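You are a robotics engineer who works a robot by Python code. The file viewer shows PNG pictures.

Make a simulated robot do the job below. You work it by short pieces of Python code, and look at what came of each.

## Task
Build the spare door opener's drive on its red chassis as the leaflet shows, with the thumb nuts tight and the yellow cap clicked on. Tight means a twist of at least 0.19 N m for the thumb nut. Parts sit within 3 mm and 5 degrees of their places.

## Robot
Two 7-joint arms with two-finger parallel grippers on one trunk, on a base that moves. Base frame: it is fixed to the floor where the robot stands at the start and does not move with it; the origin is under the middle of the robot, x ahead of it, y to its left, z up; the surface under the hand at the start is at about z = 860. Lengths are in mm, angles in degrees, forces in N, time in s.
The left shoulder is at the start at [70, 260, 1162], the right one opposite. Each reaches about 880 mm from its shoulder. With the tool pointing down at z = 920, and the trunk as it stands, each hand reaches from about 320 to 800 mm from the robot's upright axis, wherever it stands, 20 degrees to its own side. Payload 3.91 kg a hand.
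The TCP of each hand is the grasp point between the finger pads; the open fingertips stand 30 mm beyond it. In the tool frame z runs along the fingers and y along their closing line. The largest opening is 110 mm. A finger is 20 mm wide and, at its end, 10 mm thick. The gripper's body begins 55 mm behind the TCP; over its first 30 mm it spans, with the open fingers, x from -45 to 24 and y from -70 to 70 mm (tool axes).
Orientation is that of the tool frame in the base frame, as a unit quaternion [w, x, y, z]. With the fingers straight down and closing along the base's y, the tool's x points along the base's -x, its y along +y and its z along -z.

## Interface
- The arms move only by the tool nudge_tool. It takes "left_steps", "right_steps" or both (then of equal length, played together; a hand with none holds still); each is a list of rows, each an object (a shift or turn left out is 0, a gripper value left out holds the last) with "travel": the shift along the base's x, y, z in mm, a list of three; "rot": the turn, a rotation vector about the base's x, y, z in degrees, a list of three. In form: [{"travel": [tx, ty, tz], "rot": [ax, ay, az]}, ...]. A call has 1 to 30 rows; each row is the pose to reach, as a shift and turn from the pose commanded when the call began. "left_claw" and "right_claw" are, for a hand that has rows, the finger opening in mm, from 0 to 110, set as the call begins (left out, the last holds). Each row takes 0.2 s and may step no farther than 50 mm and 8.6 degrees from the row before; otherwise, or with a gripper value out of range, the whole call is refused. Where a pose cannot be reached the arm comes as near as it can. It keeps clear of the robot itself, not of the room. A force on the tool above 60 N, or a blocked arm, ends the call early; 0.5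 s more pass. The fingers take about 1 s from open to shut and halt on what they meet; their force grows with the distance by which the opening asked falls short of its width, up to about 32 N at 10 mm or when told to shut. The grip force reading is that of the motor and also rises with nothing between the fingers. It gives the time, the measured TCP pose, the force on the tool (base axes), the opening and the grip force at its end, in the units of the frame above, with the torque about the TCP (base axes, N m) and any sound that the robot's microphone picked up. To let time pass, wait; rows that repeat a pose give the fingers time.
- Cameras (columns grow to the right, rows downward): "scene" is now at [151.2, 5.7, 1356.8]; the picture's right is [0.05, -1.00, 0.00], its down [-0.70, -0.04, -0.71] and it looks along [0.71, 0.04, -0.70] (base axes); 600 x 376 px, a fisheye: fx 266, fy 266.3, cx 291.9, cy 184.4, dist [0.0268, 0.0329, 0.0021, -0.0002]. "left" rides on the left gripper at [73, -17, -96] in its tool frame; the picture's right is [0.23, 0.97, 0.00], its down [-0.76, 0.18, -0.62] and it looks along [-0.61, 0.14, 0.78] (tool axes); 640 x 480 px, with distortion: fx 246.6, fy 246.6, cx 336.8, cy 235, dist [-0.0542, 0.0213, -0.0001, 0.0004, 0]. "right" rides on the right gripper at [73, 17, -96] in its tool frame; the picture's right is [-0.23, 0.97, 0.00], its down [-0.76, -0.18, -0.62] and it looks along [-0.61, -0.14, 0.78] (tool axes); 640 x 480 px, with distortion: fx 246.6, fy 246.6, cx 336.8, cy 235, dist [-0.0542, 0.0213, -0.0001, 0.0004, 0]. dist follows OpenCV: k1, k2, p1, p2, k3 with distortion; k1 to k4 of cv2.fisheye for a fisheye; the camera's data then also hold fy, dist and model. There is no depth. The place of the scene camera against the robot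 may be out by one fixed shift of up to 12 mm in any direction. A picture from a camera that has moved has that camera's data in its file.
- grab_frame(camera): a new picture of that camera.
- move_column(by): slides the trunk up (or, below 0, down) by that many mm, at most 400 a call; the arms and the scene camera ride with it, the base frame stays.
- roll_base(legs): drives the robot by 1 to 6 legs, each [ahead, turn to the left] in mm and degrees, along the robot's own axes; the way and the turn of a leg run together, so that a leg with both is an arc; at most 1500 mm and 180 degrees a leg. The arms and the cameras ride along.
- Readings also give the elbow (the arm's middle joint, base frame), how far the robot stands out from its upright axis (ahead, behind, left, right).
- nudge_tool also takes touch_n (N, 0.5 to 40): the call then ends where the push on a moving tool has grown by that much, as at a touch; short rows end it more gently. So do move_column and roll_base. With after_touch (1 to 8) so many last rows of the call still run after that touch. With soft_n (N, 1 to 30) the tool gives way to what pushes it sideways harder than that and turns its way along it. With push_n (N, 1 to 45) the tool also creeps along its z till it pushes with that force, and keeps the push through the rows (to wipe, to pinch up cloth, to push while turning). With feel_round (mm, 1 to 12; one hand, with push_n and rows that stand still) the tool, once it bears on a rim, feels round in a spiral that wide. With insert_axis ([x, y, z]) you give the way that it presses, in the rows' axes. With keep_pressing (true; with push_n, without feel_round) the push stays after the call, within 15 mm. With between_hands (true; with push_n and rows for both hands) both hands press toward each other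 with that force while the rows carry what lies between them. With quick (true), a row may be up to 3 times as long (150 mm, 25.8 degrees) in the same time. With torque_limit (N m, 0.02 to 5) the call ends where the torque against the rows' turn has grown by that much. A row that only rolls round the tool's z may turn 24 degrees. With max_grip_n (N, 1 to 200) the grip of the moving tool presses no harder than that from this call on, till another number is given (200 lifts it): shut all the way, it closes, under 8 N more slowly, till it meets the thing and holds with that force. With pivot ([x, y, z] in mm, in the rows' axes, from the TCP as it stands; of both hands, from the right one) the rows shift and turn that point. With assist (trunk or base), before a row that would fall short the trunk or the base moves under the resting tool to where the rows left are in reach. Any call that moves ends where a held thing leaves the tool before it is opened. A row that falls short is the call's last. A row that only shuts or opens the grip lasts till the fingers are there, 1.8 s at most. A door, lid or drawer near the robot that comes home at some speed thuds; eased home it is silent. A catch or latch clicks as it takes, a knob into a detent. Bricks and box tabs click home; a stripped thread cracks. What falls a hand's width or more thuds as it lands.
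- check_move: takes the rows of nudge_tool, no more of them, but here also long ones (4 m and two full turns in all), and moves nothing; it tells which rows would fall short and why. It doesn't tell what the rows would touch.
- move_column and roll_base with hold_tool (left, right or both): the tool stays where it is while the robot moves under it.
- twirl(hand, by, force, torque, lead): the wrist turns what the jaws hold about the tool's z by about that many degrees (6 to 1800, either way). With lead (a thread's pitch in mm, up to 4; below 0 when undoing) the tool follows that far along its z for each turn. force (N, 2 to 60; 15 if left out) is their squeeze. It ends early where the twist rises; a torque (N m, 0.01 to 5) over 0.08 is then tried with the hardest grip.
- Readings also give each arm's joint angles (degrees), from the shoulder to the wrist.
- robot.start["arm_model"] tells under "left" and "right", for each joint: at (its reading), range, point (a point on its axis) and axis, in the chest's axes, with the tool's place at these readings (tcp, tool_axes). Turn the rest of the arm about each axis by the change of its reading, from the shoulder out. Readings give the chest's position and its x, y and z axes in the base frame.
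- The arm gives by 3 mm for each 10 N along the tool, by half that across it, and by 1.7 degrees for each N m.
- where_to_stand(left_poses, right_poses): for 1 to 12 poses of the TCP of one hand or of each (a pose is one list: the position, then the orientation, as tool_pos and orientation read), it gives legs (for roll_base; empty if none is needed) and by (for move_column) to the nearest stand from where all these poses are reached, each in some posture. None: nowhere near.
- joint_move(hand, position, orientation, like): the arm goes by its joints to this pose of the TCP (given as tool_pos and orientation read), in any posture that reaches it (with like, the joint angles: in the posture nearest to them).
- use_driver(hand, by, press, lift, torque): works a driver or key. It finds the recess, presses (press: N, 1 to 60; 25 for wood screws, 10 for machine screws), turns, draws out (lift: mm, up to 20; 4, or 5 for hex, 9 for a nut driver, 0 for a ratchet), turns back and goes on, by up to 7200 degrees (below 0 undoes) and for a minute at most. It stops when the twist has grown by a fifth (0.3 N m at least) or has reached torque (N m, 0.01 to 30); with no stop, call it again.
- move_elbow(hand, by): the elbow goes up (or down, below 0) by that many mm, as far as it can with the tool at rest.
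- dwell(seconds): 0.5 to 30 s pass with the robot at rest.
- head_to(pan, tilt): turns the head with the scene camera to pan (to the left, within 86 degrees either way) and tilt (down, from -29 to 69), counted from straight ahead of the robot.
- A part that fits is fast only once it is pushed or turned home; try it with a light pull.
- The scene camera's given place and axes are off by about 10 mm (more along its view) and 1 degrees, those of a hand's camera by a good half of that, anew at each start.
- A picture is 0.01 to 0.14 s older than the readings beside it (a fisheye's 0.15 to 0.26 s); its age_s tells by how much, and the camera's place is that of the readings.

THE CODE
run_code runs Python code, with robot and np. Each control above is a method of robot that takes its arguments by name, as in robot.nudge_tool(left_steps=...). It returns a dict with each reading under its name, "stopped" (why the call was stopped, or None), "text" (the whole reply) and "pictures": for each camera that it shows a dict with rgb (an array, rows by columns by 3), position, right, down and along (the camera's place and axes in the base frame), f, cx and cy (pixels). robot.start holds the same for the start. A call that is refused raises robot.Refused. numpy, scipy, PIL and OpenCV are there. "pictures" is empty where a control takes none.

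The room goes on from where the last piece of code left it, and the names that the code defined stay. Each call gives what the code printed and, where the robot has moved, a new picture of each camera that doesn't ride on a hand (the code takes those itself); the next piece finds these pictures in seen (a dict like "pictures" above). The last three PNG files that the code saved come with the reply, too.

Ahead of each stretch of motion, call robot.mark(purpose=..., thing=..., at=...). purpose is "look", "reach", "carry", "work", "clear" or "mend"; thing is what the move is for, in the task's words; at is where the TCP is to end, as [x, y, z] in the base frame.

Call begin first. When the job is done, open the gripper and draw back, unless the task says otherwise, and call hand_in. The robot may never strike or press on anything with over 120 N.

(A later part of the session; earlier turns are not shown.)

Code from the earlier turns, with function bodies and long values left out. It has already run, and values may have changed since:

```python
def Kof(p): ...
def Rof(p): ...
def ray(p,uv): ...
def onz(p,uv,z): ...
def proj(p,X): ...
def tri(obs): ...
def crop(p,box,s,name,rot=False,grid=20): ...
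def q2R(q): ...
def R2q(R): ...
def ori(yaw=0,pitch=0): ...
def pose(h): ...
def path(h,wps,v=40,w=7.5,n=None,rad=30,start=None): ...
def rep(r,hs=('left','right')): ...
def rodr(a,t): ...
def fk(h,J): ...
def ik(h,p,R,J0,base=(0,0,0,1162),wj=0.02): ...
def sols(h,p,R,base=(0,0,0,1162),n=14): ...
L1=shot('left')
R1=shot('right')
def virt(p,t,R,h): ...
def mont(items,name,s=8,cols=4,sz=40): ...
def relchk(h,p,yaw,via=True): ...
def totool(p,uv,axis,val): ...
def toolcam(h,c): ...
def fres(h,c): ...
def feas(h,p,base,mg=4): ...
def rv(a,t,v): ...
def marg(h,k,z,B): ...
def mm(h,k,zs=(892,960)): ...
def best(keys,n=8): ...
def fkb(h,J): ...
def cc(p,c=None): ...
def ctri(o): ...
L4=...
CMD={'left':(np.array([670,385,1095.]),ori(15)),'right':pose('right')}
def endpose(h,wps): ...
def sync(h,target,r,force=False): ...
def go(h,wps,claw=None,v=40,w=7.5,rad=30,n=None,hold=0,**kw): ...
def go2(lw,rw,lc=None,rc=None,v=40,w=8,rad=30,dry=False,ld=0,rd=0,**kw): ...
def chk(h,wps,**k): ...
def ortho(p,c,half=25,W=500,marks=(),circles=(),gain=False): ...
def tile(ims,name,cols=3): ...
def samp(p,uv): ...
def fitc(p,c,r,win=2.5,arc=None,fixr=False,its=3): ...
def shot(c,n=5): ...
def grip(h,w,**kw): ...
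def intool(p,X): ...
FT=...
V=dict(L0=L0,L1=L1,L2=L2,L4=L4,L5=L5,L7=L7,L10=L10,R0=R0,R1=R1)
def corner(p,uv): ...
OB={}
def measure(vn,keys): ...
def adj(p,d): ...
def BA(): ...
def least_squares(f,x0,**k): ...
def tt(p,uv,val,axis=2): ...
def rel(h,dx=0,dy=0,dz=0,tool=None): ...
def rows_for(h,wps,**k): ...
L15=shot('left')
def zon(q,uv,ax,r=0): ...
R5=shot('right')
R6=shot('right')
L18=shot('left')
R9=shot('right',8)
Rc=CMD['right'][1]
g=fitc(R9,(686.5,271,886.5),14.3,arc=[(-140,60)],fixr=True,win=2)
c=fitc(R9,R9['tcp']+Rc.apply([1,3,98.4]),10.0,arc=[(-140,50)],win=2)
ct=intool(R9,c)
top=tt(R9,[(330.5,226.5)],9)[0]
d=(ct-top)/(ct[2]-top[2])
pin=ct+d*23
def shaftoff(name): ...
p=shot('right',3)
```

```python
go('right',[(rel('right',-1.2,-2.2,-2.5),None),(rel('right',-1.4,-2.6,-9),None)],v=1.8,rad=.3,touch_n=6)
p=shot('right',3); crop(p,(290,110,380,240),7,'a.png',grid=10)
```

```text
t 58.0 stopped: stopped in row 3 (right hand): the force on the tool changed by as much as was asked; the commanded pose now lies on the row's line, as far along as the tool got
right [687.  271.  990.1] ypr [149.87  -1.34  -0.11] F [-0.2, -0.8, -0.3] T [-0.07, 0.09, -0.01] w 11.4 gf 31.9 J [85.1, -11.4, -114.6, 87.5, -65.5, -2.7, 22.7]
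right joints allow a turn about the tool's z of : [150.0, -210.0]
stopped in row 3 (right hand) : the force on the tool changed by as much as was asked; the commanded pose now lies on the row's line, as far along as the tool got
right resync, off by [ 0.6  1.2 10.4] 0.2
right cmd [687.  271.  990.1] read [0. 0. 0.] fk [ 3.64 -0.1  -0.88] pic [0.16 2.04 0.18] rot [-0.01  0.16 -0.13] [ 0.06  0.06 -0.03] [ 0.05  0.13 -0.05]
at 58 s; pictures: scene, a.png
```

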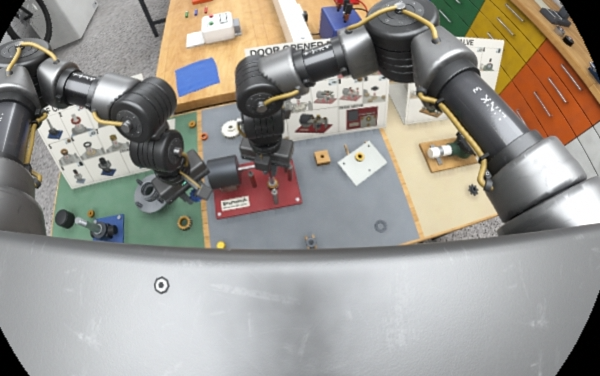

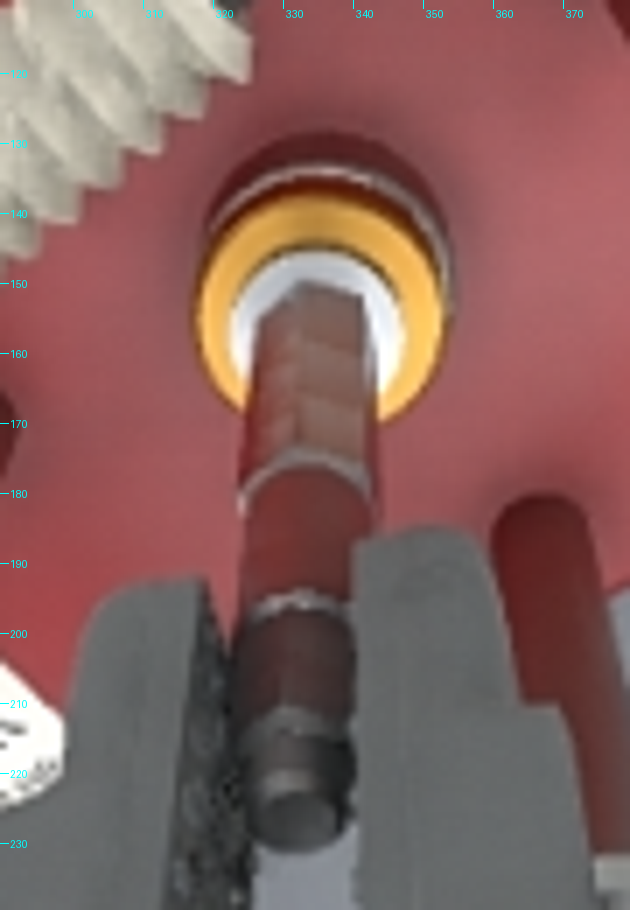

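```python
robot.mark(purpose='clear',thing='shaft',at=[540,165,1030])
grip('right',38)
robot.mark(purpose='carry',thing='blue gear',at=[687,271,935])
go2([((670,420,1042),ori(20)),((686.3,270,1045),ori(15))],[((687,271,1040),None),((540,165,1030),ori(90))],v=30,rad=20,ld=3)
R10=shot('right');L19=shot('left'); crop(L19,(270,120,400,250),7,'a.png',grid=10);crop(R10,(0,0,640,340),2,'b.png',grid=50)
```

```text
t 58.7 stopped: None
right [687.1 271.2 990. ] ypr [149.87  -1.34  -0.11] F [0.0, -0.5, -0.8] T [0.01, -0.01, 0.01] w 37.9 gf 0.0 J [85.1, -11.5, -114.6, 87.5, -65.5, -2.7, 22.7]
left_mean force : [-0.33, -0.09, -0.05]
right_mean force : [-0.33, -0.09, 0.35]
right joints allow a turn about the tool's z of : [150.0, -210.0]
t 61.3 stopped: None
left [ 685.   268.5 1045.7] ypr [15.17 -0.21 -0.14] F [0.1, 0.2, -0.2] T [0.01, -0.03, 0.0] w 32.4 gf 31.5 J [92.9, 5.2, -112.7, 111.2, -68.0, -5.4, -133.9]
right [ 536.7  168.  1028.4] ypr [90.16 -0.24 -0.08] F [-0.7, 0.8, -0.4] T [-0.01, 0.01, -0.01] w 37.9 gf 0.0 J [89.7, 1.9, -117.7, 132.9, -68.9, -18.8, 110.8]
left joints allow a turn about the tool's z of : [40.0, -310.0]
right joints allow a turn about the tool's z of : [60.0, -280.0]
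right resync, off by [-3.3  3.  -1.6] 0.3
right cmd [ 536.7  168.  1028.4] read [0. 0. 0.] fk [ 2.56 -1.95 -0.32] pic [-0.97  0.12 -0.78] rot [ 0.24 -0.08  0.16] [ 0.27 -0.03  0.29] [ 0.15 -0.08  0.24]
left cmd [ 686.3  270.  1045. ] read [-1.3 -1.5  0.7] fk [ 0.94 -2.4   1.7 ] pic [-1.36  0.71  1.19] rot [-0.08 -0.24  0.17] [-0.05 -0.19  0.24] [-0.26 -0.21  0.38]
at 61 s; pictures: scene, a.png, b.png
```

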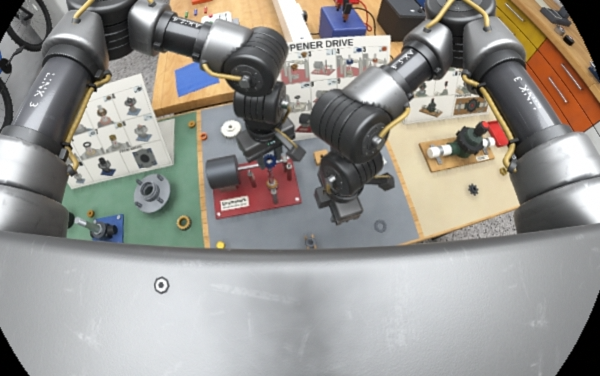

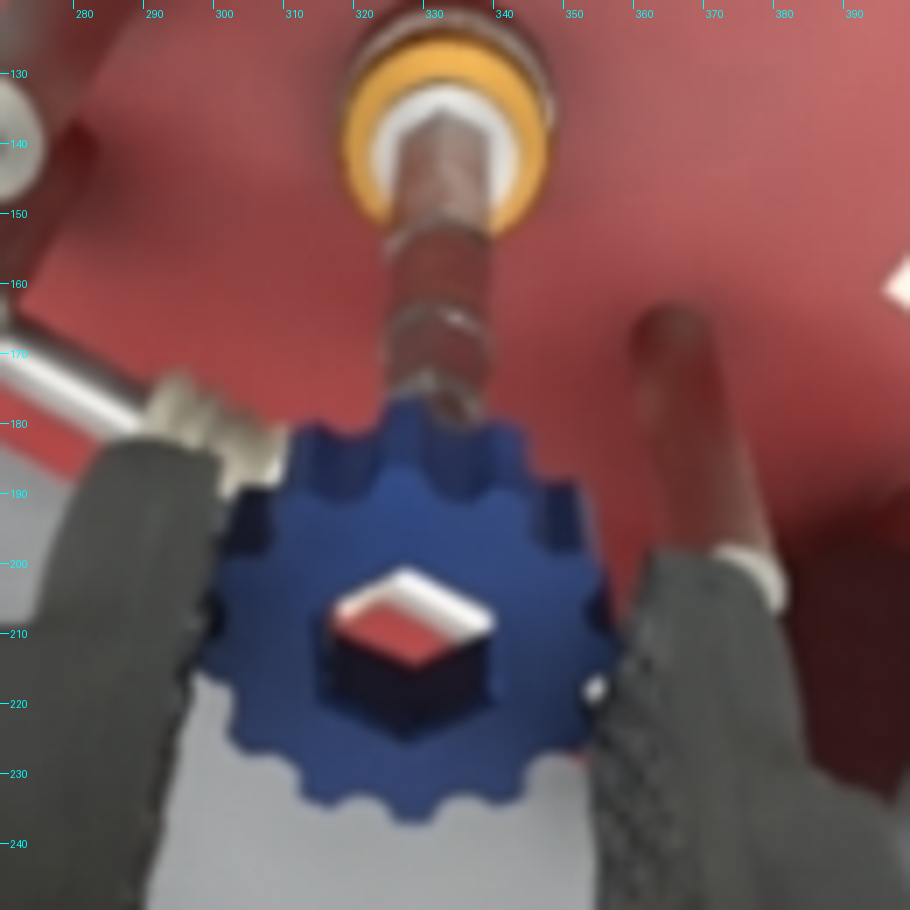

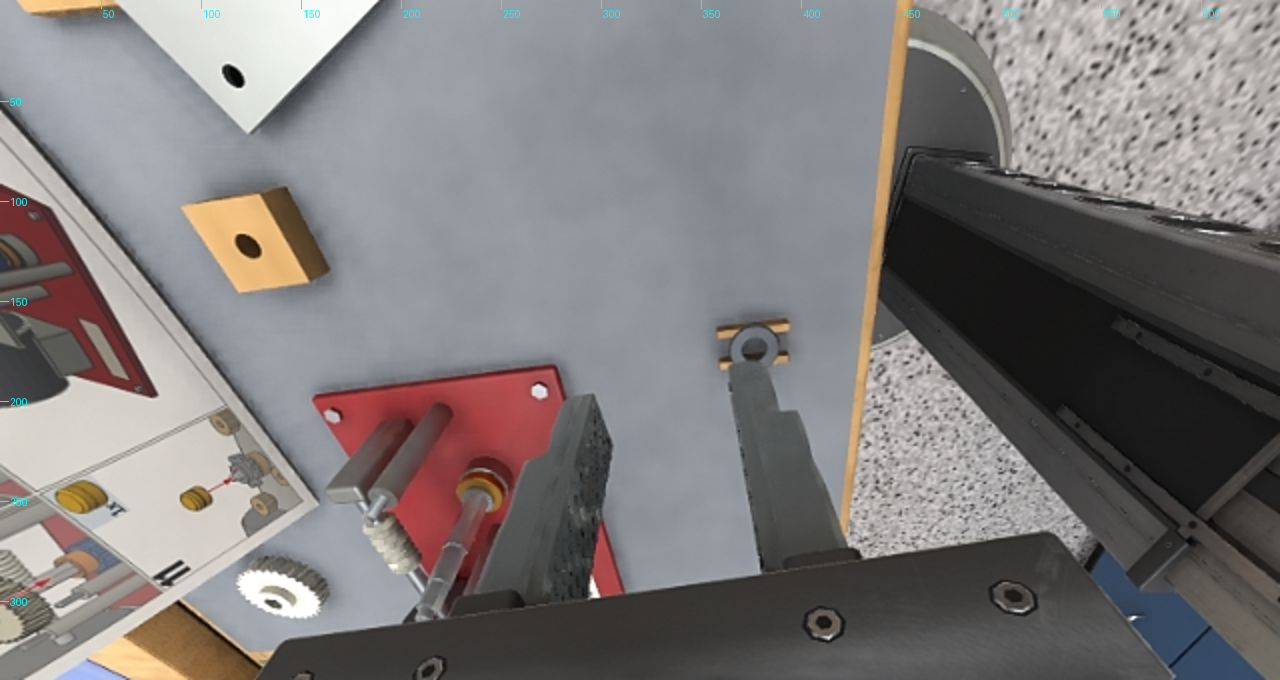

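```python
def loc(p,keys,show=None):
    V['_']=p; d=np.zeros(6)
    for it in range(2):
        V['_']=adj(p,d); ims=measure('_',keys); ks=keys.split(); uv=np.array([OB.pop(('_',k)) for k in ks]); X=[FT[k][:3] for k in ks]
        s=least_squares(lambda d:np.r_[(proj(cc(adj(p,d)),X)-uv).ravel()/.3,d[:3]/1.5,d[3:]/.15],d,loss='soft_l1',f_scale=1.5); d=s.x
    print('loc',d,'px',np.abs(s.fun[:-6]).reshape(-1,2).max(1)*.3)
    if show: tile(ims,show,8)
    del V['_']; return adj(p,d),d
A,d=loc(L19,'pF sF pR sR b1 l1 l4')
c=fitc(A,(686.6,270.6,891),10.05,arc=[(115,295)]); print('collar',c); print('flange',fitc(A,(686.6,270.6,886.5),14.3,arc=[(100,310)]))
q=cc(A); u=(q['position'][:2]-c[:2]);u/=np.linalg.norm(u)
print('hex2 end',onz(q,(331.3,172.3),973.3)[:2]-5.6*u,'round end',onz(q,(331.8,162.7),956.7)[:2]-5.8*u)
print('gear',tt(L19,[(327.6,213.3)],23.5),tt(L19,[(327.6,213.3)],25))
tile([ortho(A,c[:3],16),ortho(A,A['tcp']-[0,0,24],20,gain=True)],'a.png')
print(ctri([(L15,proj(cc(L15),(662.67,677.25,871))[0]),(L4,(501.5,214.5)),(L1,(500.5,161))]))
```

```text
loc [-1.17 -1.27  0.84 -0.07 -0.03  0.21] px [0.44 0.12 0.08 0.25 0.56 0.14 0.04]
collar [688.05 271.42 891.    10.21   0.05]
flange [687.29 271.05 886.5   14.08   0.1 ]
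hex2 end [688.56 271.09] round end [688.34 271.08]
gear [[-0.87 -0.34 23.5 ]] [[-1.83 -0.17 25.  ]]
(array([662.99, 677.51, 871.34]), [array([-0.4,  0.6]), array([ 0.7, -0. ]), array([-0.8, -0.1])])
at 61 s; pictures: a.png
```

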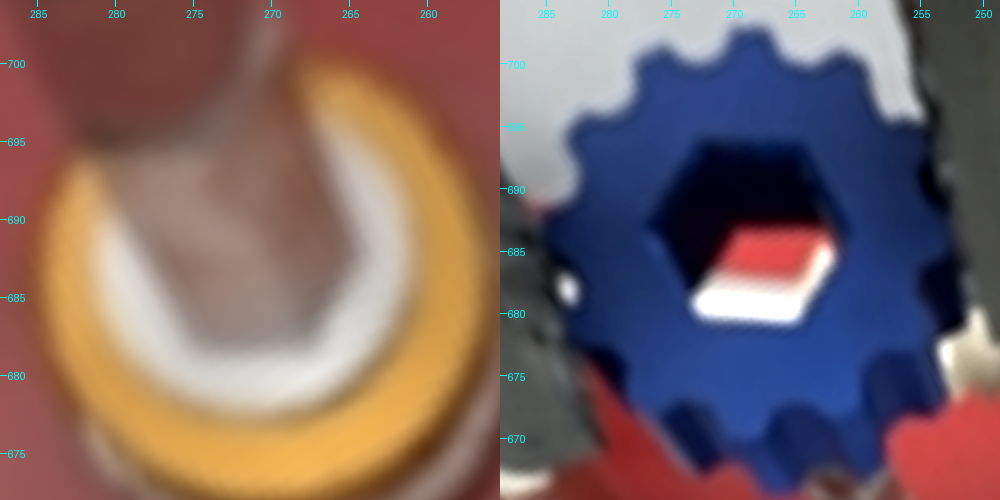

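```python
AX=np.array([687.4,271.0])
go('left',[((685.7,269.2,1019),ori(20))],v=10)
L20=shot('left',4); A,d=loc(L20,'pF pR sR b1 l1 l4')
gc=A['tcp']+A['R'].apply([-1.1,-.3,30]); print(gc,AX-gc[:2],fitc(A,(686.6,270.6,887.5),14.2,arc=[(100,310)]))
crop(L20,(270,120,400,250),7,'a.png',grid=10)
```

```text
t 62.3 stopped: None
left [ 684.   267.7 1019.7] ypr [20.04  0.    0.  ] F [0.5, -0.5, 0.1] T [0.01, -0.01, 0.0] w 32.4 gf 31.9 J [89.5, 4.8, -114.2, 108.6, -67.1, -8.0, -131.3]
left joints allow a turn about the tool's z of : [40.0, -300.0]
left cmd [ 685.7  269.2 1019. ] read [-1.7 -1.5  0.7] fk [ 0.54 -1.37  0.41] pic [-2.47 -0.34 -1.3 ] rot [0.   0.   0.04] [ 0.07 -0.04 -0.04] [-0.09 -0.06  0.07]
loc [-2.06 -1.4  -0.01  0.   -0.05  0.02] px [0.13 0.11 0.05 0.18 0.19 0.03]
[684.81 267.9  988.99] [2.59 3.1 ] [687.24 270.8  887.5   14.13   0.05]
at 62 s; pictures: scene, a.png
```

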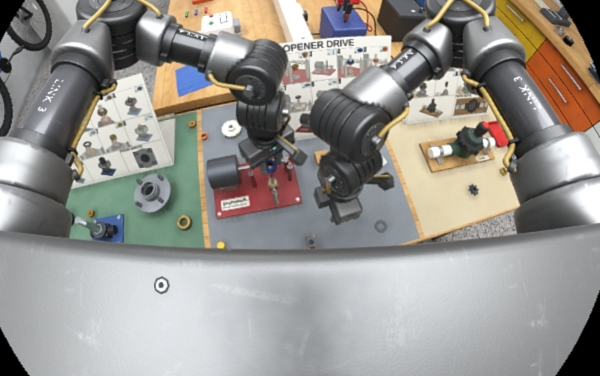

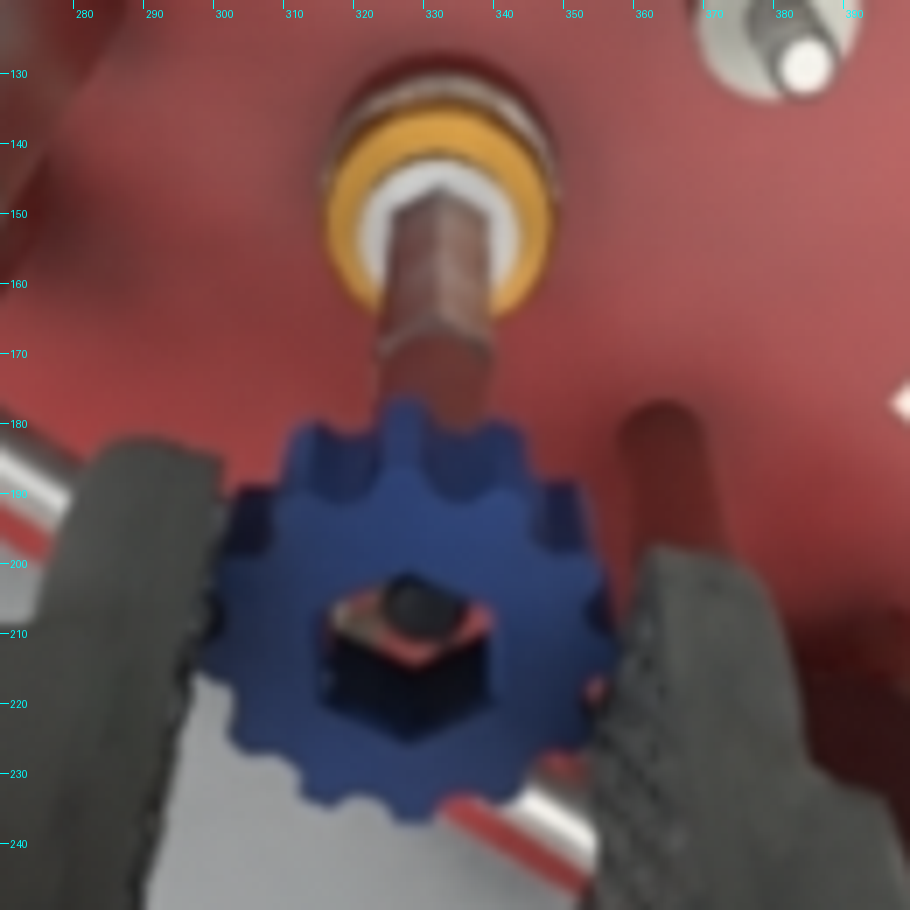

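```python
print(onz(cc(A),(330.2,206),980.5))
go('left',[(rel('left',2.6,2.6,-2),None),(rel('left',2.8,2.8,-8),None)],v=3,rad=1)
L21=shot('left',4); A,d=loc(L21,'pF pR sR b1 l1 l4')
gc=A['tcp']+A['R'].apply([-1.1,-.3,30]); print(gc,AX-gc[:2])
crop(L21,(270,120,400,250),7,'a.png',grid=10)
```

```text
[687.78 271.14 980.5 ]
t 63.3 stopped: None
left [ 685.8  270.4 1011.3] ypr [20.04 -0.09 -0.13] F [0.1, -0.4, -0.2] T [0.01, -0.02, 0.0] w 32.4 gf 31.9 J [88.6, 5.3, -114.8, 107.9, -66.6, -8.8, -132.4]
left joints allow a turn about the tool's z of : [40.0, -300.0]
left cmd [ 688.5  272.  1011. ] read [-2.7 -1.6  0.3] fk [ 0.5  -0.86  0.24] pic [-1.39  1.02  0.59] rot [-0.09 -0.13  0.04] [ 0.06 -0.06  0.06] [-0.14 -0.08  0.  ]
loc [-2.42 -0.89  0.3   0.02 -0.1   0.03] px [0.15 0.28 0.22 0.25 0.1  0.06]
[687.27 271.21 981.3 ] [ 0.13 -0.21]
at 63 s; pictures: scene, a.png
```

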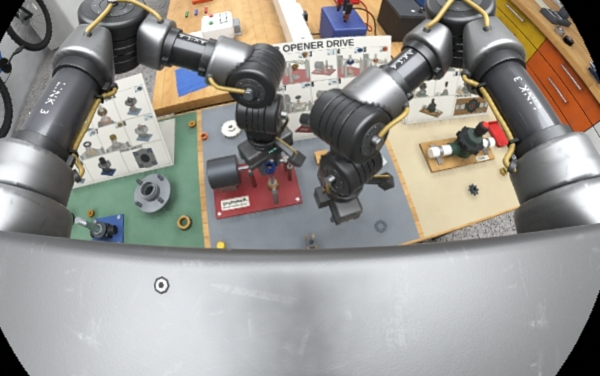

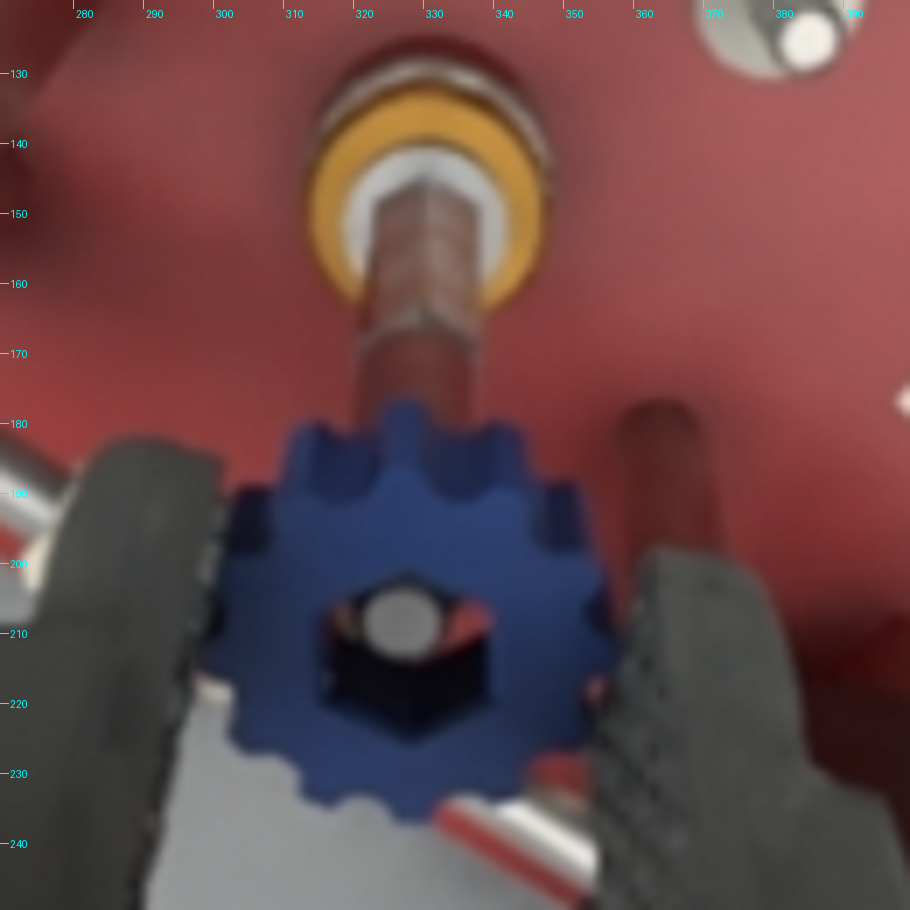

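```python
print(onz(cc(A),(327,208.5),980.5))
go('left',[(rel('left',0,-.4,-81),None)],v=5,touch_n=4)
L22=shot('left',4); A,d=loc(L22,'pF b1 l1 l4')
gc=A['tcp']+A['R'].apply([-1.1,-.3,30]); print(gc,AX-gc[:2])
crop(L22,(270,120,400,280),6,'a.png',grid=10)
```

```text
[688.61 271.43 980.5 ]
t 67.1 stopped: None
left [685.5 271.7 930.3] ypr [20.04  0.02 -0.11] F [-1.3, -1.6, 0.4] T [-0.03, 0.03, 0.0] w 32.4 gf 31.8 J [79.6, 3.9, -119.7, 98.0, -61.0, -14.4, -140.5]
left joints allow a turn about the tool's z of : [40.0, -320.0]
left cmd [688.5 271.6 930. ] read [-3.   0.1  0.3] fk [-0.07 -1.32  1.16] pic [-3.83  0.13  0.63] rot [-0.11 -0.02  0.04] [-0.11 -0.03 -0.08] [-0.14 -0.03 -0.07]
loc [-3.18 -1.17  0.81 -0.06 -0.16  0.04] px [0.14 0.15 0.16 0.29]
[686.53 270.49 900.82] [0.87 0.51]
at 67 s; pictures: scene, a.png
```

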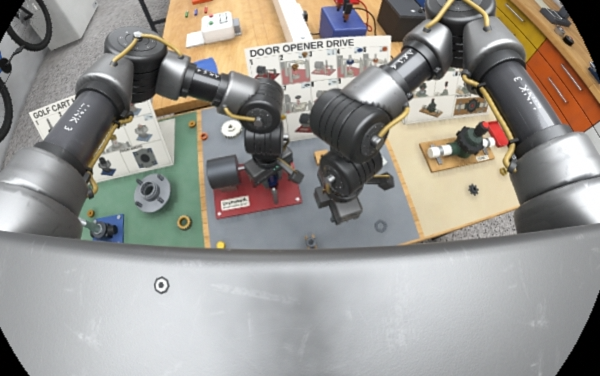

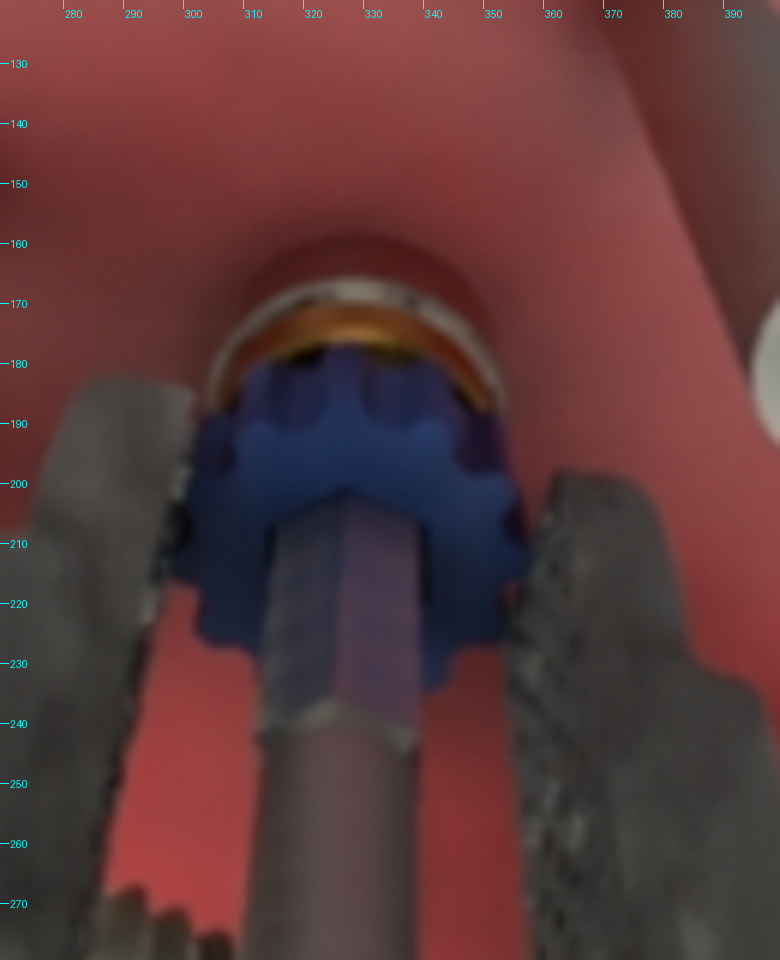

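```python
def sync(h,target,r,force=False):
    p,R=pose(h); d=p-target[0]; a=np.degrees((R*target[1].inv()).magnitude())
    if force or r['stopped'] or np.linalg.norm(d)>7 or a>1.5:
        CMD[h]=(p,R if a>.8 else target[1]); print(h,'resync, off by',d,round(a,1))
    else: CMD[h]=target
robot.mark(purpose='clear',thing='blue gear',at=[687,271,1025])
grip('left',40)
L23=shot('left',3); crop(L23,(270,120,400,280),5,'c.png',grid=10)
CMD['left']=(CMD['left'][0]+[-2,-.8,0],CMD['left'][1])
robot.mark(purpose='reach',thing='orange spacer',at=[920,442,895])
go('left',[(rel('left',0,0,100),None),((880,425,1025),ori(55)),((920.4,442,985),ori(60)),((920.4,442,935),None)],v=35,rad=22)
L24=shot('left'); crop(L24,(0,0,640,340),2,'a.png',grid=50)
R11=shot('right',4); crop(R11,(190,210,280,315),7,'b.png')
```

```text
t 67.7 stopped: None
left [686.  272.1 930. ] ypr [19.92  0.    0.  ] F [-0.3, -0.2, 0.4] T [-0.02, 0.02, -0.03] w 40.6 gf 0.1 J [79.6, 3.8, -119.7, 97.9, -61.0, -14.4, -140.5]
left_mean force : [-0.39, -0.57, 0.1]
right_mean force : [0.01, 0.15, 0.1]
left joints allow a turn about the tool's z of : [40.0, -320.0]
left cmd [688.5 271.6 930. ] read [-2.5  0.5  0. ] fk [ 0.01 -2.02  1.14] pic [-3.37  0.47  0.42] rot [ 0.    0.   -0.08] [-0.12 -0.08 -0.09] [-0.14 -0.01 -0.04]
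t 71.1 stopped: None
left [921.2 439.2 934. ] ypr [60.1   0.2   0.11] F [0.7, -0.2, 0.7] T [-0.01, 0.0, 0.03] w 40.6 gf 0.1 J [80.9, 23.8, -119.5, 65.6, -56.3, 5.4, -147.8]
left joints allow a turn about the tool's z of : [40.0, -340.0]
left cmd [920.4 442.  935. ] read [ 0.8 -2.8 -1. ] fk [ 3.38 -3.05 -3.05] pic [ 0.95 -0.12 -1.25] rot [-0.11  0.2   0.1 ] [-0.    0.12  0.13] [-0.1   0.07  0.09]
right cmd [ 536.7  168.  1028.4] read [ 0.9 -1.5  0.6] fk [ 3.41 -1.54 -2.34] pic [0.43 1.52 0.91] rot [ 0.24 -0.08  0.24] [ 0.27 -0.07  0.43] [ 0.3  -0.08  0.39]
at 71 s; pictures: scene, c.png, a.png, b.png
```

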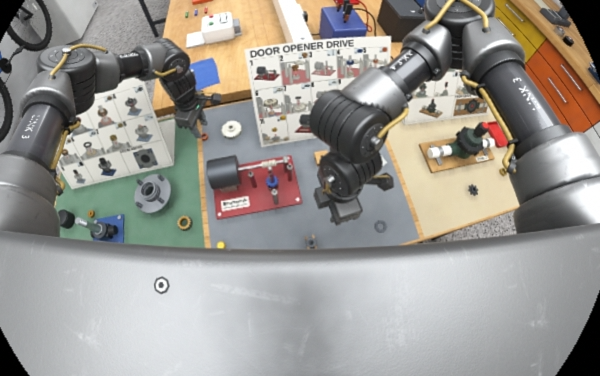

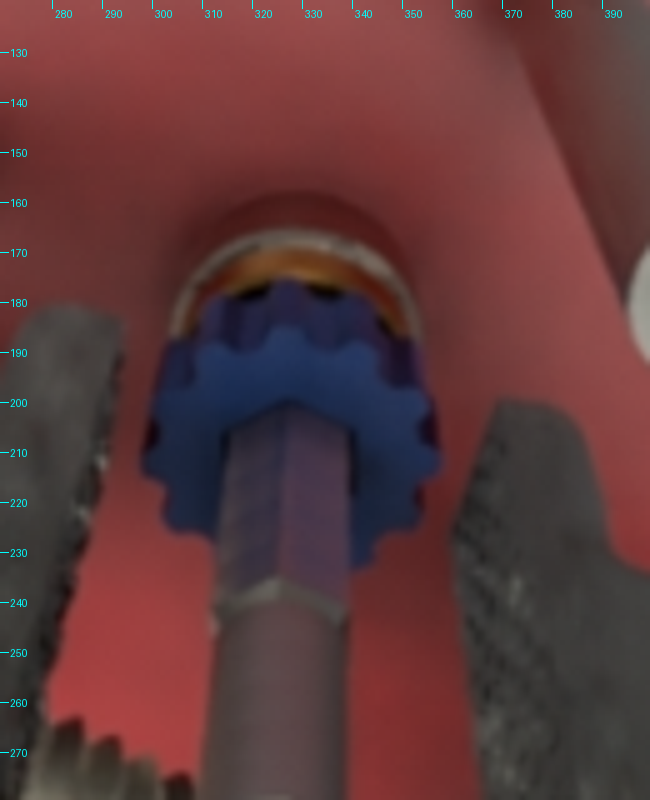

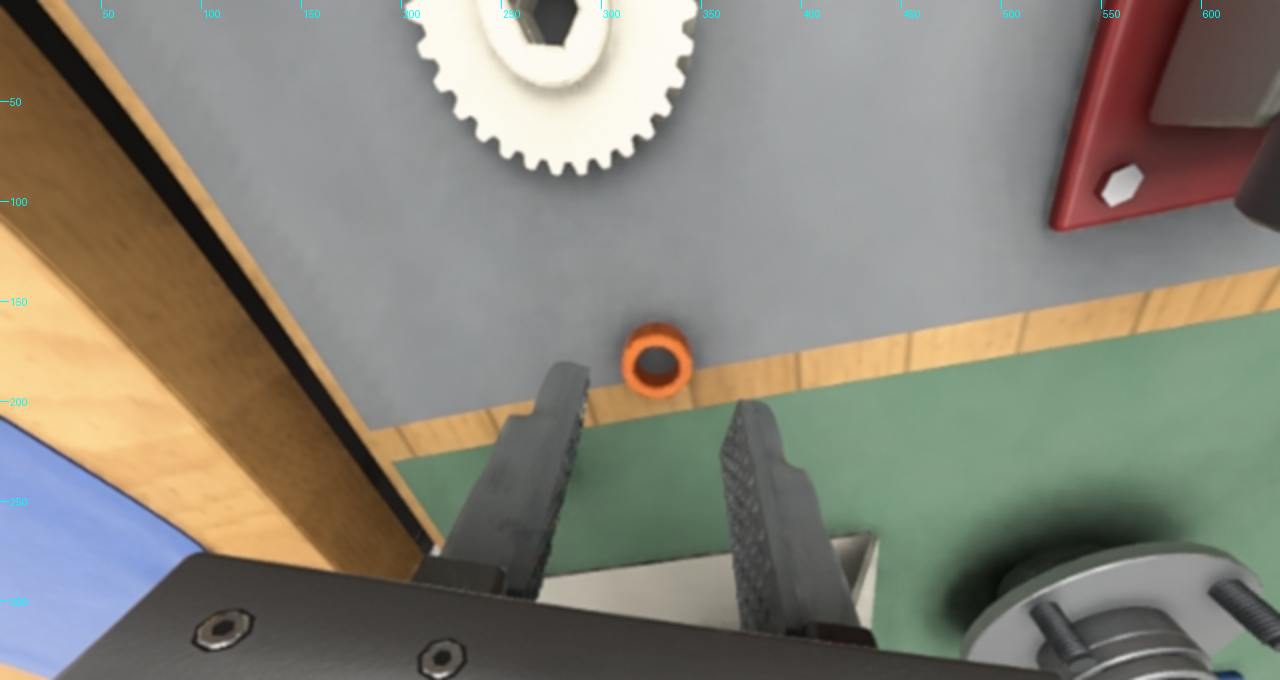

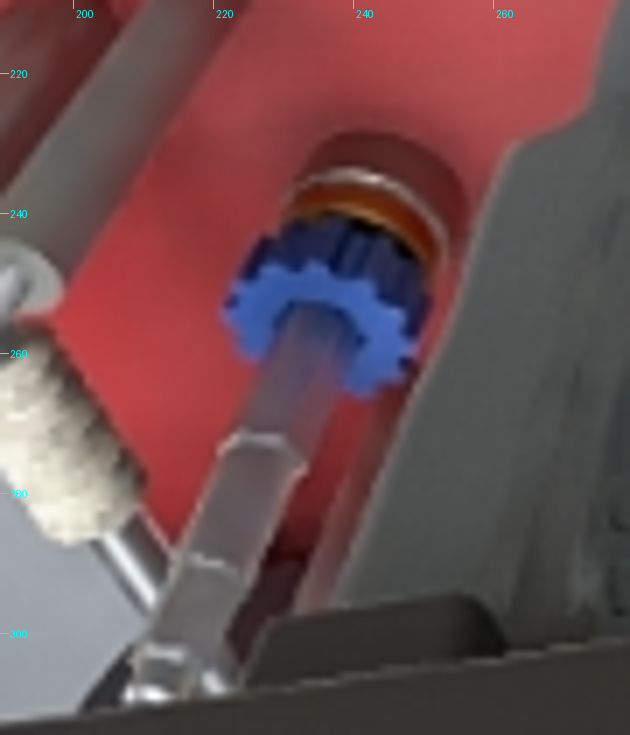

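```python
A,d=loc(R11,'b1 b3 pR'); q=cc(A)
print('gear top',zon(q,(235.3,256.3),AX),'near top',zon(q,(239.2,248.7),AX,16.5),'near bottom',zon(q,(242,241.8),AX,16.5),'hex end',zon(q,(227.5,272),AX,6.3),'round end',zon(q,(219.5,290.3),AX,5.8),'hex2 end',zon(q,(213,302.5),AX,5.3))
A0,d=loc(R10,'b1 b3 pR'); crop(R10,(215,220,265,270),12,'b.png',grid=10)
for z in (886,889,892): print(z,fitc(A0,(*AX,z),10.1,arc=[(150,310)],fixr=True,win=1.8),fitc(A0,(*AX,z),14.3,arc=[(90,180),(280,370)],fixr=True))
print(ctri([(L24,(328.3,182.7)),(L1,(320,254)),(R1,(580,221)),(L18,(216,273.5))]))
o=fitc(L24,(920.4,443,871),7.5);o2=fitc(L24,o[:3],11,arc=[(-20,160)]);print(o,o2)
print(ctri([(L24,(274.5,5)),(L1,(272.3,248)),(R1,(533,232.3)),(L18,(143,247.3))]))
tile([ortho(L24,o[:3],16,circles=[o[[0,1,3]],o2[[0,1,3]]]),ortho(L24,(917,350,883),18),ortho(L24,(917,350,876),35)],'a.png')
```

```text
loc [ 1.68 -0.32 -0.31  0.03 -0.05  0.15] px [0.27 0.59 0.12]
gear top [687.79 270.63 903.45] near top [676.11 258.96 904.94] near bottom [676.42 258.67 892.38] hex end [683.83 265.7  935.05] round end [683.89 266.34 960.44] hex2 end [684.81 266.15 975.82]
loc [ 1.42  0.   -0.05  0.04 -0.05  0.12] px [0.16 0.44 0.12]
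886 [689.03 272.35 886.    10.1    0.06] [688.6  271.92 886.    14.3    0.23]
889 [686.96 270.8  889.    10.1    0.12] [686.56 269.74 889.    14.3    0.16]
892 [687.86 271.09 892.    10.1    0.17] [684.5  267.44 892.    14.3    0.16]
(array([922.02, 443.47, 869.18]), [array([ 0.1, -1.8]), array([ 0.7, -0.5]), array([-0.1,  0.5]), array([-0.4,  0.6])])
[922.58 444.21 871.     7.77   0.06] [922.45 443.85 871.    11.94   0.1 ]
(array([917.36, 349.51, 882.12]), [array([-3.7, -6.5]), array([ 0.8, -0.2]), array([ 0.2, -0.3]), array([0.1, 0.6])])
at 71 s; pictures: b.png, a.png
```

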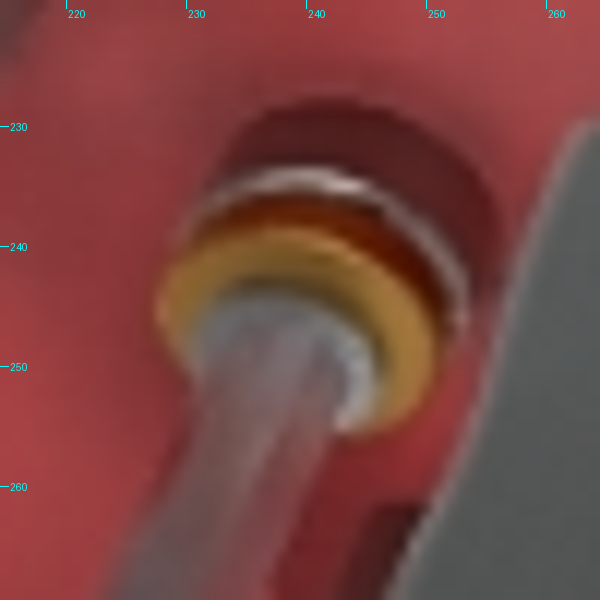

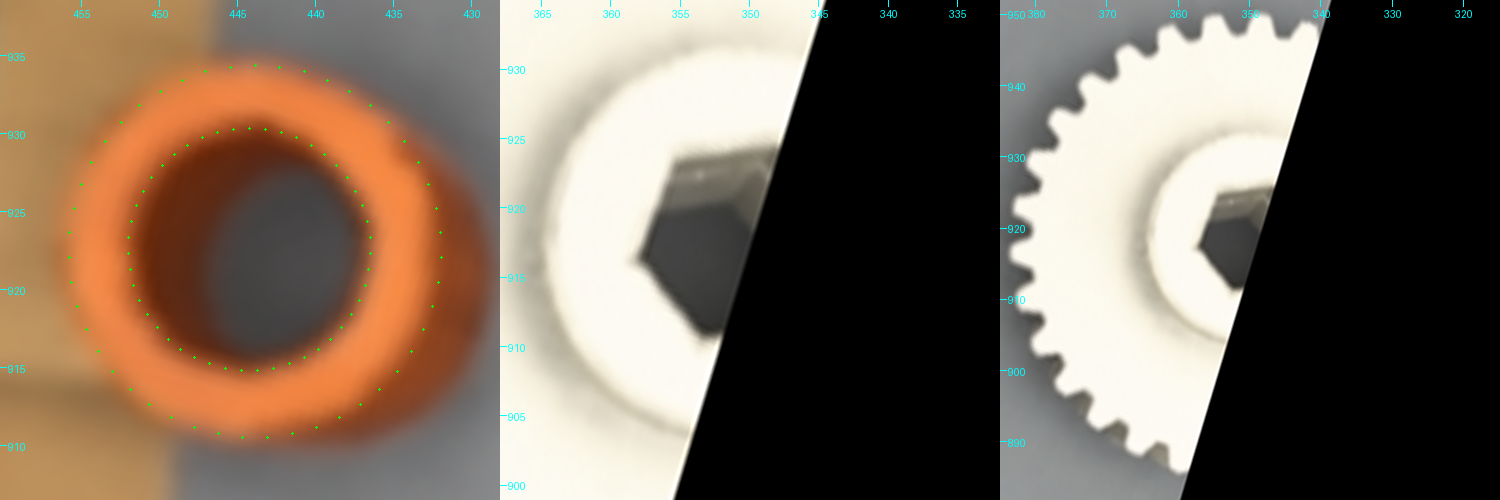

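```python
go('left',[((922.5,444,896),None)],v=15)
L25=shot('left',3); o=fitc(L25,(922.5,444,871),7.7); e=intool(L25,o); print(o,e, L25['rgb'][196,328]); crop(L25,(250,140,410,260),5,'a.png')
```

```text
t 72.1 stopped: None
left [921.6 444.1 894.9] ypr [60.1   0.3   0.17] F [0.4, -0.2, 0.9] T [0.0, -0.01, 0.02] w 40.6 gf 0.1 J [76.6, 21.8, -120.9, 59.1, -52.7, 6.4, -150.5]
left joints allow a turn about the tool's z of : [40.0, -360.0]
left cmd [922.5 444.  896. ] read [-0.9  0.1 -1.1] fk [ 2.29  0.06 -2.47] pic [-0.27  1.33 -1.48] rot [-0.17  0.3   0.1 ] [-0.02  0.08  0.12] [-0.2   0.06  0.12]
[923.88 441.92 871.     7.77   0.1 ] [ 1.11 -2.24 25.  ] [125  70  46]
at 72 s; pictures: scene, a.png
```

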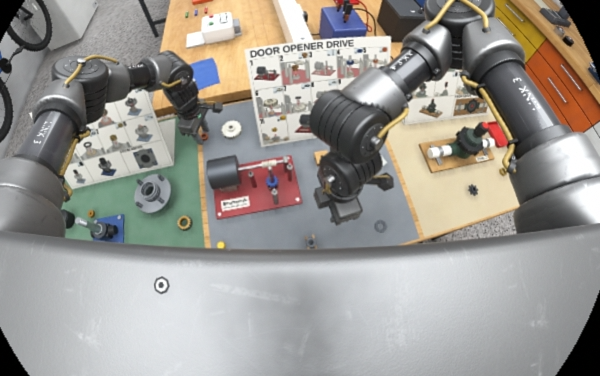

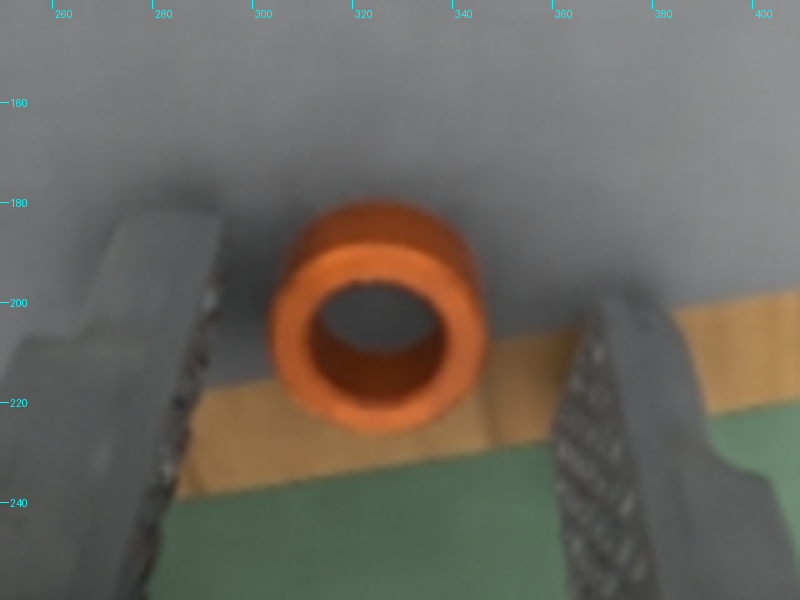

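```python
r=go('left',[(rel('left',tool=(.8,-2.1)),None)],claw=0,hold=3)
L26=shot('left',3); o=fitc(L26,L26['tcp']-[0,0,25],7.7); eo=intool(L26,o); print(o,eo)
if 21<r['left_grip_width']<26:
    robot.mark(purpose='carry',thing='orange spacer',at=[687,271,939])
    go('left',[(rel('left',0,0,70),None),((830,380,1040),ori(45)),((688,271.5,1040),ori(20)),((688,271.5,1022),None)],v=35,rad=20)
    L27=shot('left',4); A,d=loc(L27,'pF pR sR b1 l1 l4'); o=fitc(L27,L27['tcp']-[0,0,25],7.7); eo=intool(L27,o); print(o,eo)
    gc=A['tcp']+A['R'].apply(eo); print(gc,AX-gc[:2]); crop(L27,(270,120,400,250),7,'a.png',grid=10)
```

```text
t 73.0 stopped: None
left [922.8 441.6 896. ] ypr [60.1   0.2   0.11] F [-0.6, 0.8, -0.1] T [0.04, -0.05, 0.02] w 22.6 gf 31.7 J [76.6, 21.3, -120.9, 58.4, -52.8, 6.8, -150.6]
left_mean force : [-0.24, -0.03, 0.11]
right_mean force : [0.28, 0.01, -0.07]
left joints allow a turn about the tool's z of : [40.0, -360.0]
left cmd [923.92 442.26 896.  ] read [-1.12 -0.66  0.  ] fk [ 2.24 -1.25 -1.91] pic [-0.39  2.34 -1.17] rot [-0.11  0.2   0.1 ] [-0.09  0.11  0.1 ] [-0.11  0.09  0.16]
[923.3  441.33 871.     7.68   0.08] [ 1.12  0.07 25.  ]
t 75.9 stopped: None
left [ 688.7  272.7 1021.5] ypr [20.04 -0.13  0.09] F [0.2, -1.1, 0.3] T [0.0, 0.02, -0.01] w 22.6 gf 31.6 J [89.6, 5.7, -113.9, 108.5, -67.4, -7.8, -132.2]
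left joints allow a turn about the tool's z of : [40.0, -300.0]
left cmd [ 688.   271.5 1022. ] read [ 0.7  1.2 -0.5] fk [ 3.75 -0.13 -0.83] pic [ 2.06  0.79 -1.08] rot [ 0.13 -0.09  0.04] [ 0.11 -0.08  0.01] [-0.01 -0.21 -0.03]
loc [ 1.35 -0.11  0.18  0.05 -0.14  0.08] px [0.14 0.2  0.13 0.23 0.19 0.08]
[687.47 270.62 997.     7.91   0.11] [ 0.79 -0.64 25.  ]
[688.89 270.54 997.18] [-1.49  0.46]
at 76 s; pictures: scene, a.png
```

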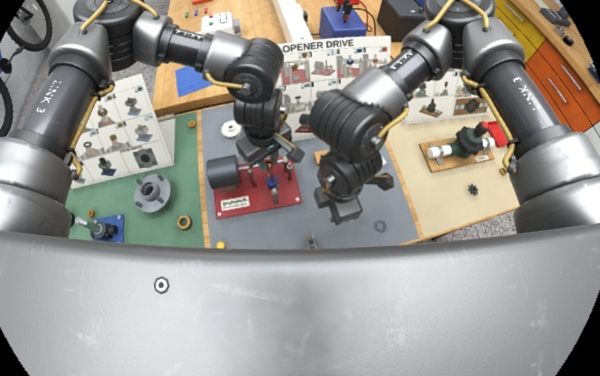

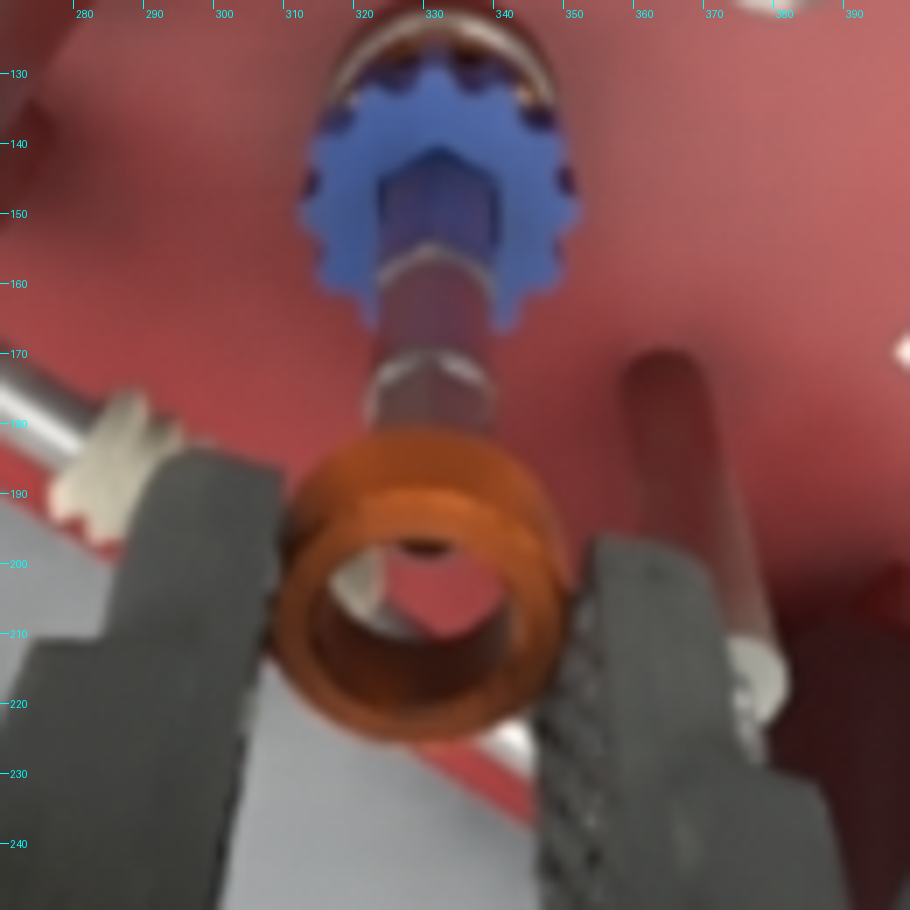

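```python
go('left',[(rel('left',-1,0,-6),None),(rel('left',-1,0,-86),None)],v=5,rad=2,touch_n=4)
L28=shot('left',4); A,d=loc(L28,'pF b1 l1 l4'); print(A['tcp']); crop(L28,(270,120,400,280),6,'a.png',grid=10)
```

```text
t 80.1 stopped: stopped in row 18 (left hand): the force on the tool changed by as much as was asked; the commanded pose now lies on the row's line, as far along as the tool got
left [684.6 270.1 941.6] ypr [20.15  0.    0.  ] F [-0.4, -0.1, 1.0] T [0.0, 0.03, -0.01] w 22.6 gf 32.1 J [80.4, 4.0, -118.8, 99.0, -62.2, -13.9, -139.5]
left joints allow a turn about the tool's z of : [40.0, -320.0]
stopped in row 18 (left hand) : the force on the tool changed by as much as was asked; the commanded pose now lies on the row's line, as far along as the tool got
left resync, off by [-2.4 -1.4  5.6] 0.1
left cmd [684.6 270.1 941.6] read [0. 0. 0.] fk [ 3.89 -0.54 -1.31] pic [ 2.57  1.64 -0.9 ] rot [0.   0.   0.15] [ 0.04 -0.02  0.03] [-0.18 -0.11 -0.01]
loc [ 1.12  0.28 -0.11  0.07 -0.17  0.15] px [0.13 0.16 0.12 0.03]
[685.72 270.38 941.49]
at 80 s; pictures: scene, a.png
```

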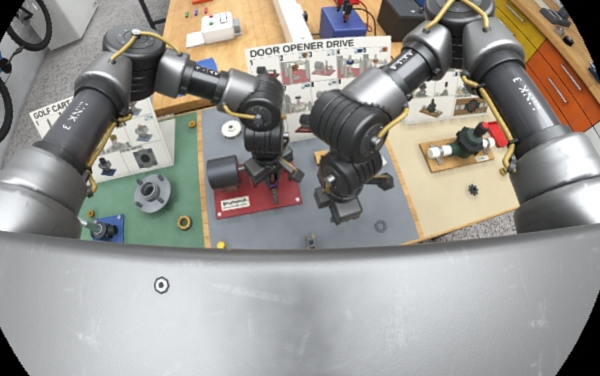

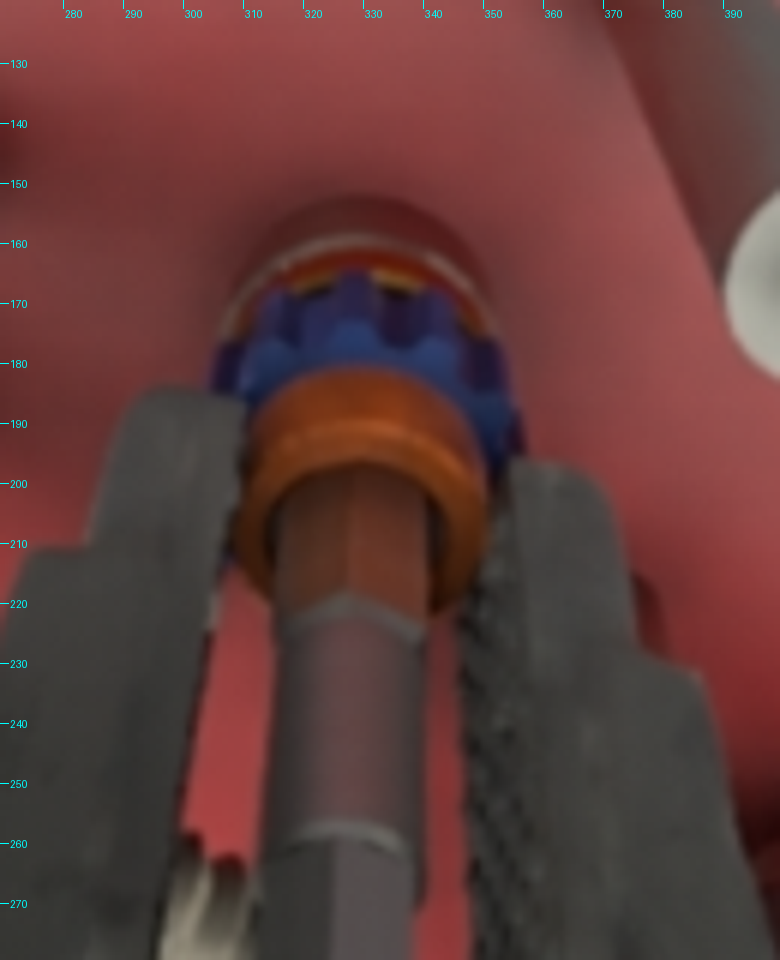

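```python
robot.mark(purpose='clear',thing='orange spacer',at=[686,270,1030])
grip('left',42)
L29=shot('left',3)
CMD['left']=(np.array([686.5,271,941.]),ori(20))
robot.mark(purpose='reach',thing='white worm wheel',at=[917,350,906])
go('left',[((686.5,271,1032),None),((800,370,1035),ori(95)),((917.5,350,1010),ori(155)),((917.5,350,945),ori(160))],v=35,w=8.4,rad=22)
L30=shot('left'); crop(L30,(0,0,640,340),2,'a.png',grid=50)
R12=shot('right',4); crop(R12,(190,210,280,315),7,'b.png')
tile([ortho(L30,(917.5,350,882),18,gain=True),ortho(L30,(917.5,350,876),38),ortho(L29,(686.5,271,934),12,gain=True)],'c.png')
```

```text
t 80.7 stopped: None
left [684.8 270.  941.4] ypr [20.15  0.    0.  ] F [0.3, -1.1, 0.0] T [-0.01, 0.03, -0.01] w 41.9 gf 0.1 J [80.4, 4.0, -118.8, 98.9, -62.2, -13.9, -139.5]
left_mean force : [-0.17, 0.0, 0.22]
right_mean force : [0.08, -0.05, 0.05]
left joints allow a turn about the tool's z of : [40.0, -320.0]
left cmd [684.6 270.1 941.6] read [ 0.2 -0.1 -0.2] fk [ 4.51 -0.64 -1.39] pic [ 2.74  1.55 -1.12] rot [0.   0.   0.15] [ 0.05 -0.07  0.12] [-0.17 -0.09 -0.  ]
t 85.3 stopped: None
left [920.1 349.4 946.4] ypr [159.96  -0.47  -0.03] F [0.2, -0.1, 0.3] T [-0.03, 0.01, 0.01] w 41.9 gf 0.1 J [78.3, 12.4, -110.6, 53.8, -64.9, 4.1, -49.2]
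left joints allow a turn about the tool's z of : [140.0, -240.0]
left cmd [917.5 350.  945. ] read [ 2.6 -0.6  1.4] fk [ 4.35 -1.61 -0.22] pic [ 1.69  0.71 -0.08] rot [ 0.19  0.43 -0.04] [ 0.16  0.32 -0.  ] [ 0.17  0.3  -0.02]
right cmd [ 536.7  168.  1028.4] read [ 1.4 -1.9  0.4] fk [ 3.41 -1.54 -2.34] pic [0.87 1.15 0.72] rot [ 0.16 -0.    0.24] [ 0.27 -0.07  0.33] [ 0.32 -0.05  0.4 ]
at 85 s; pictures: scene, a.png, b.png, c.png
```

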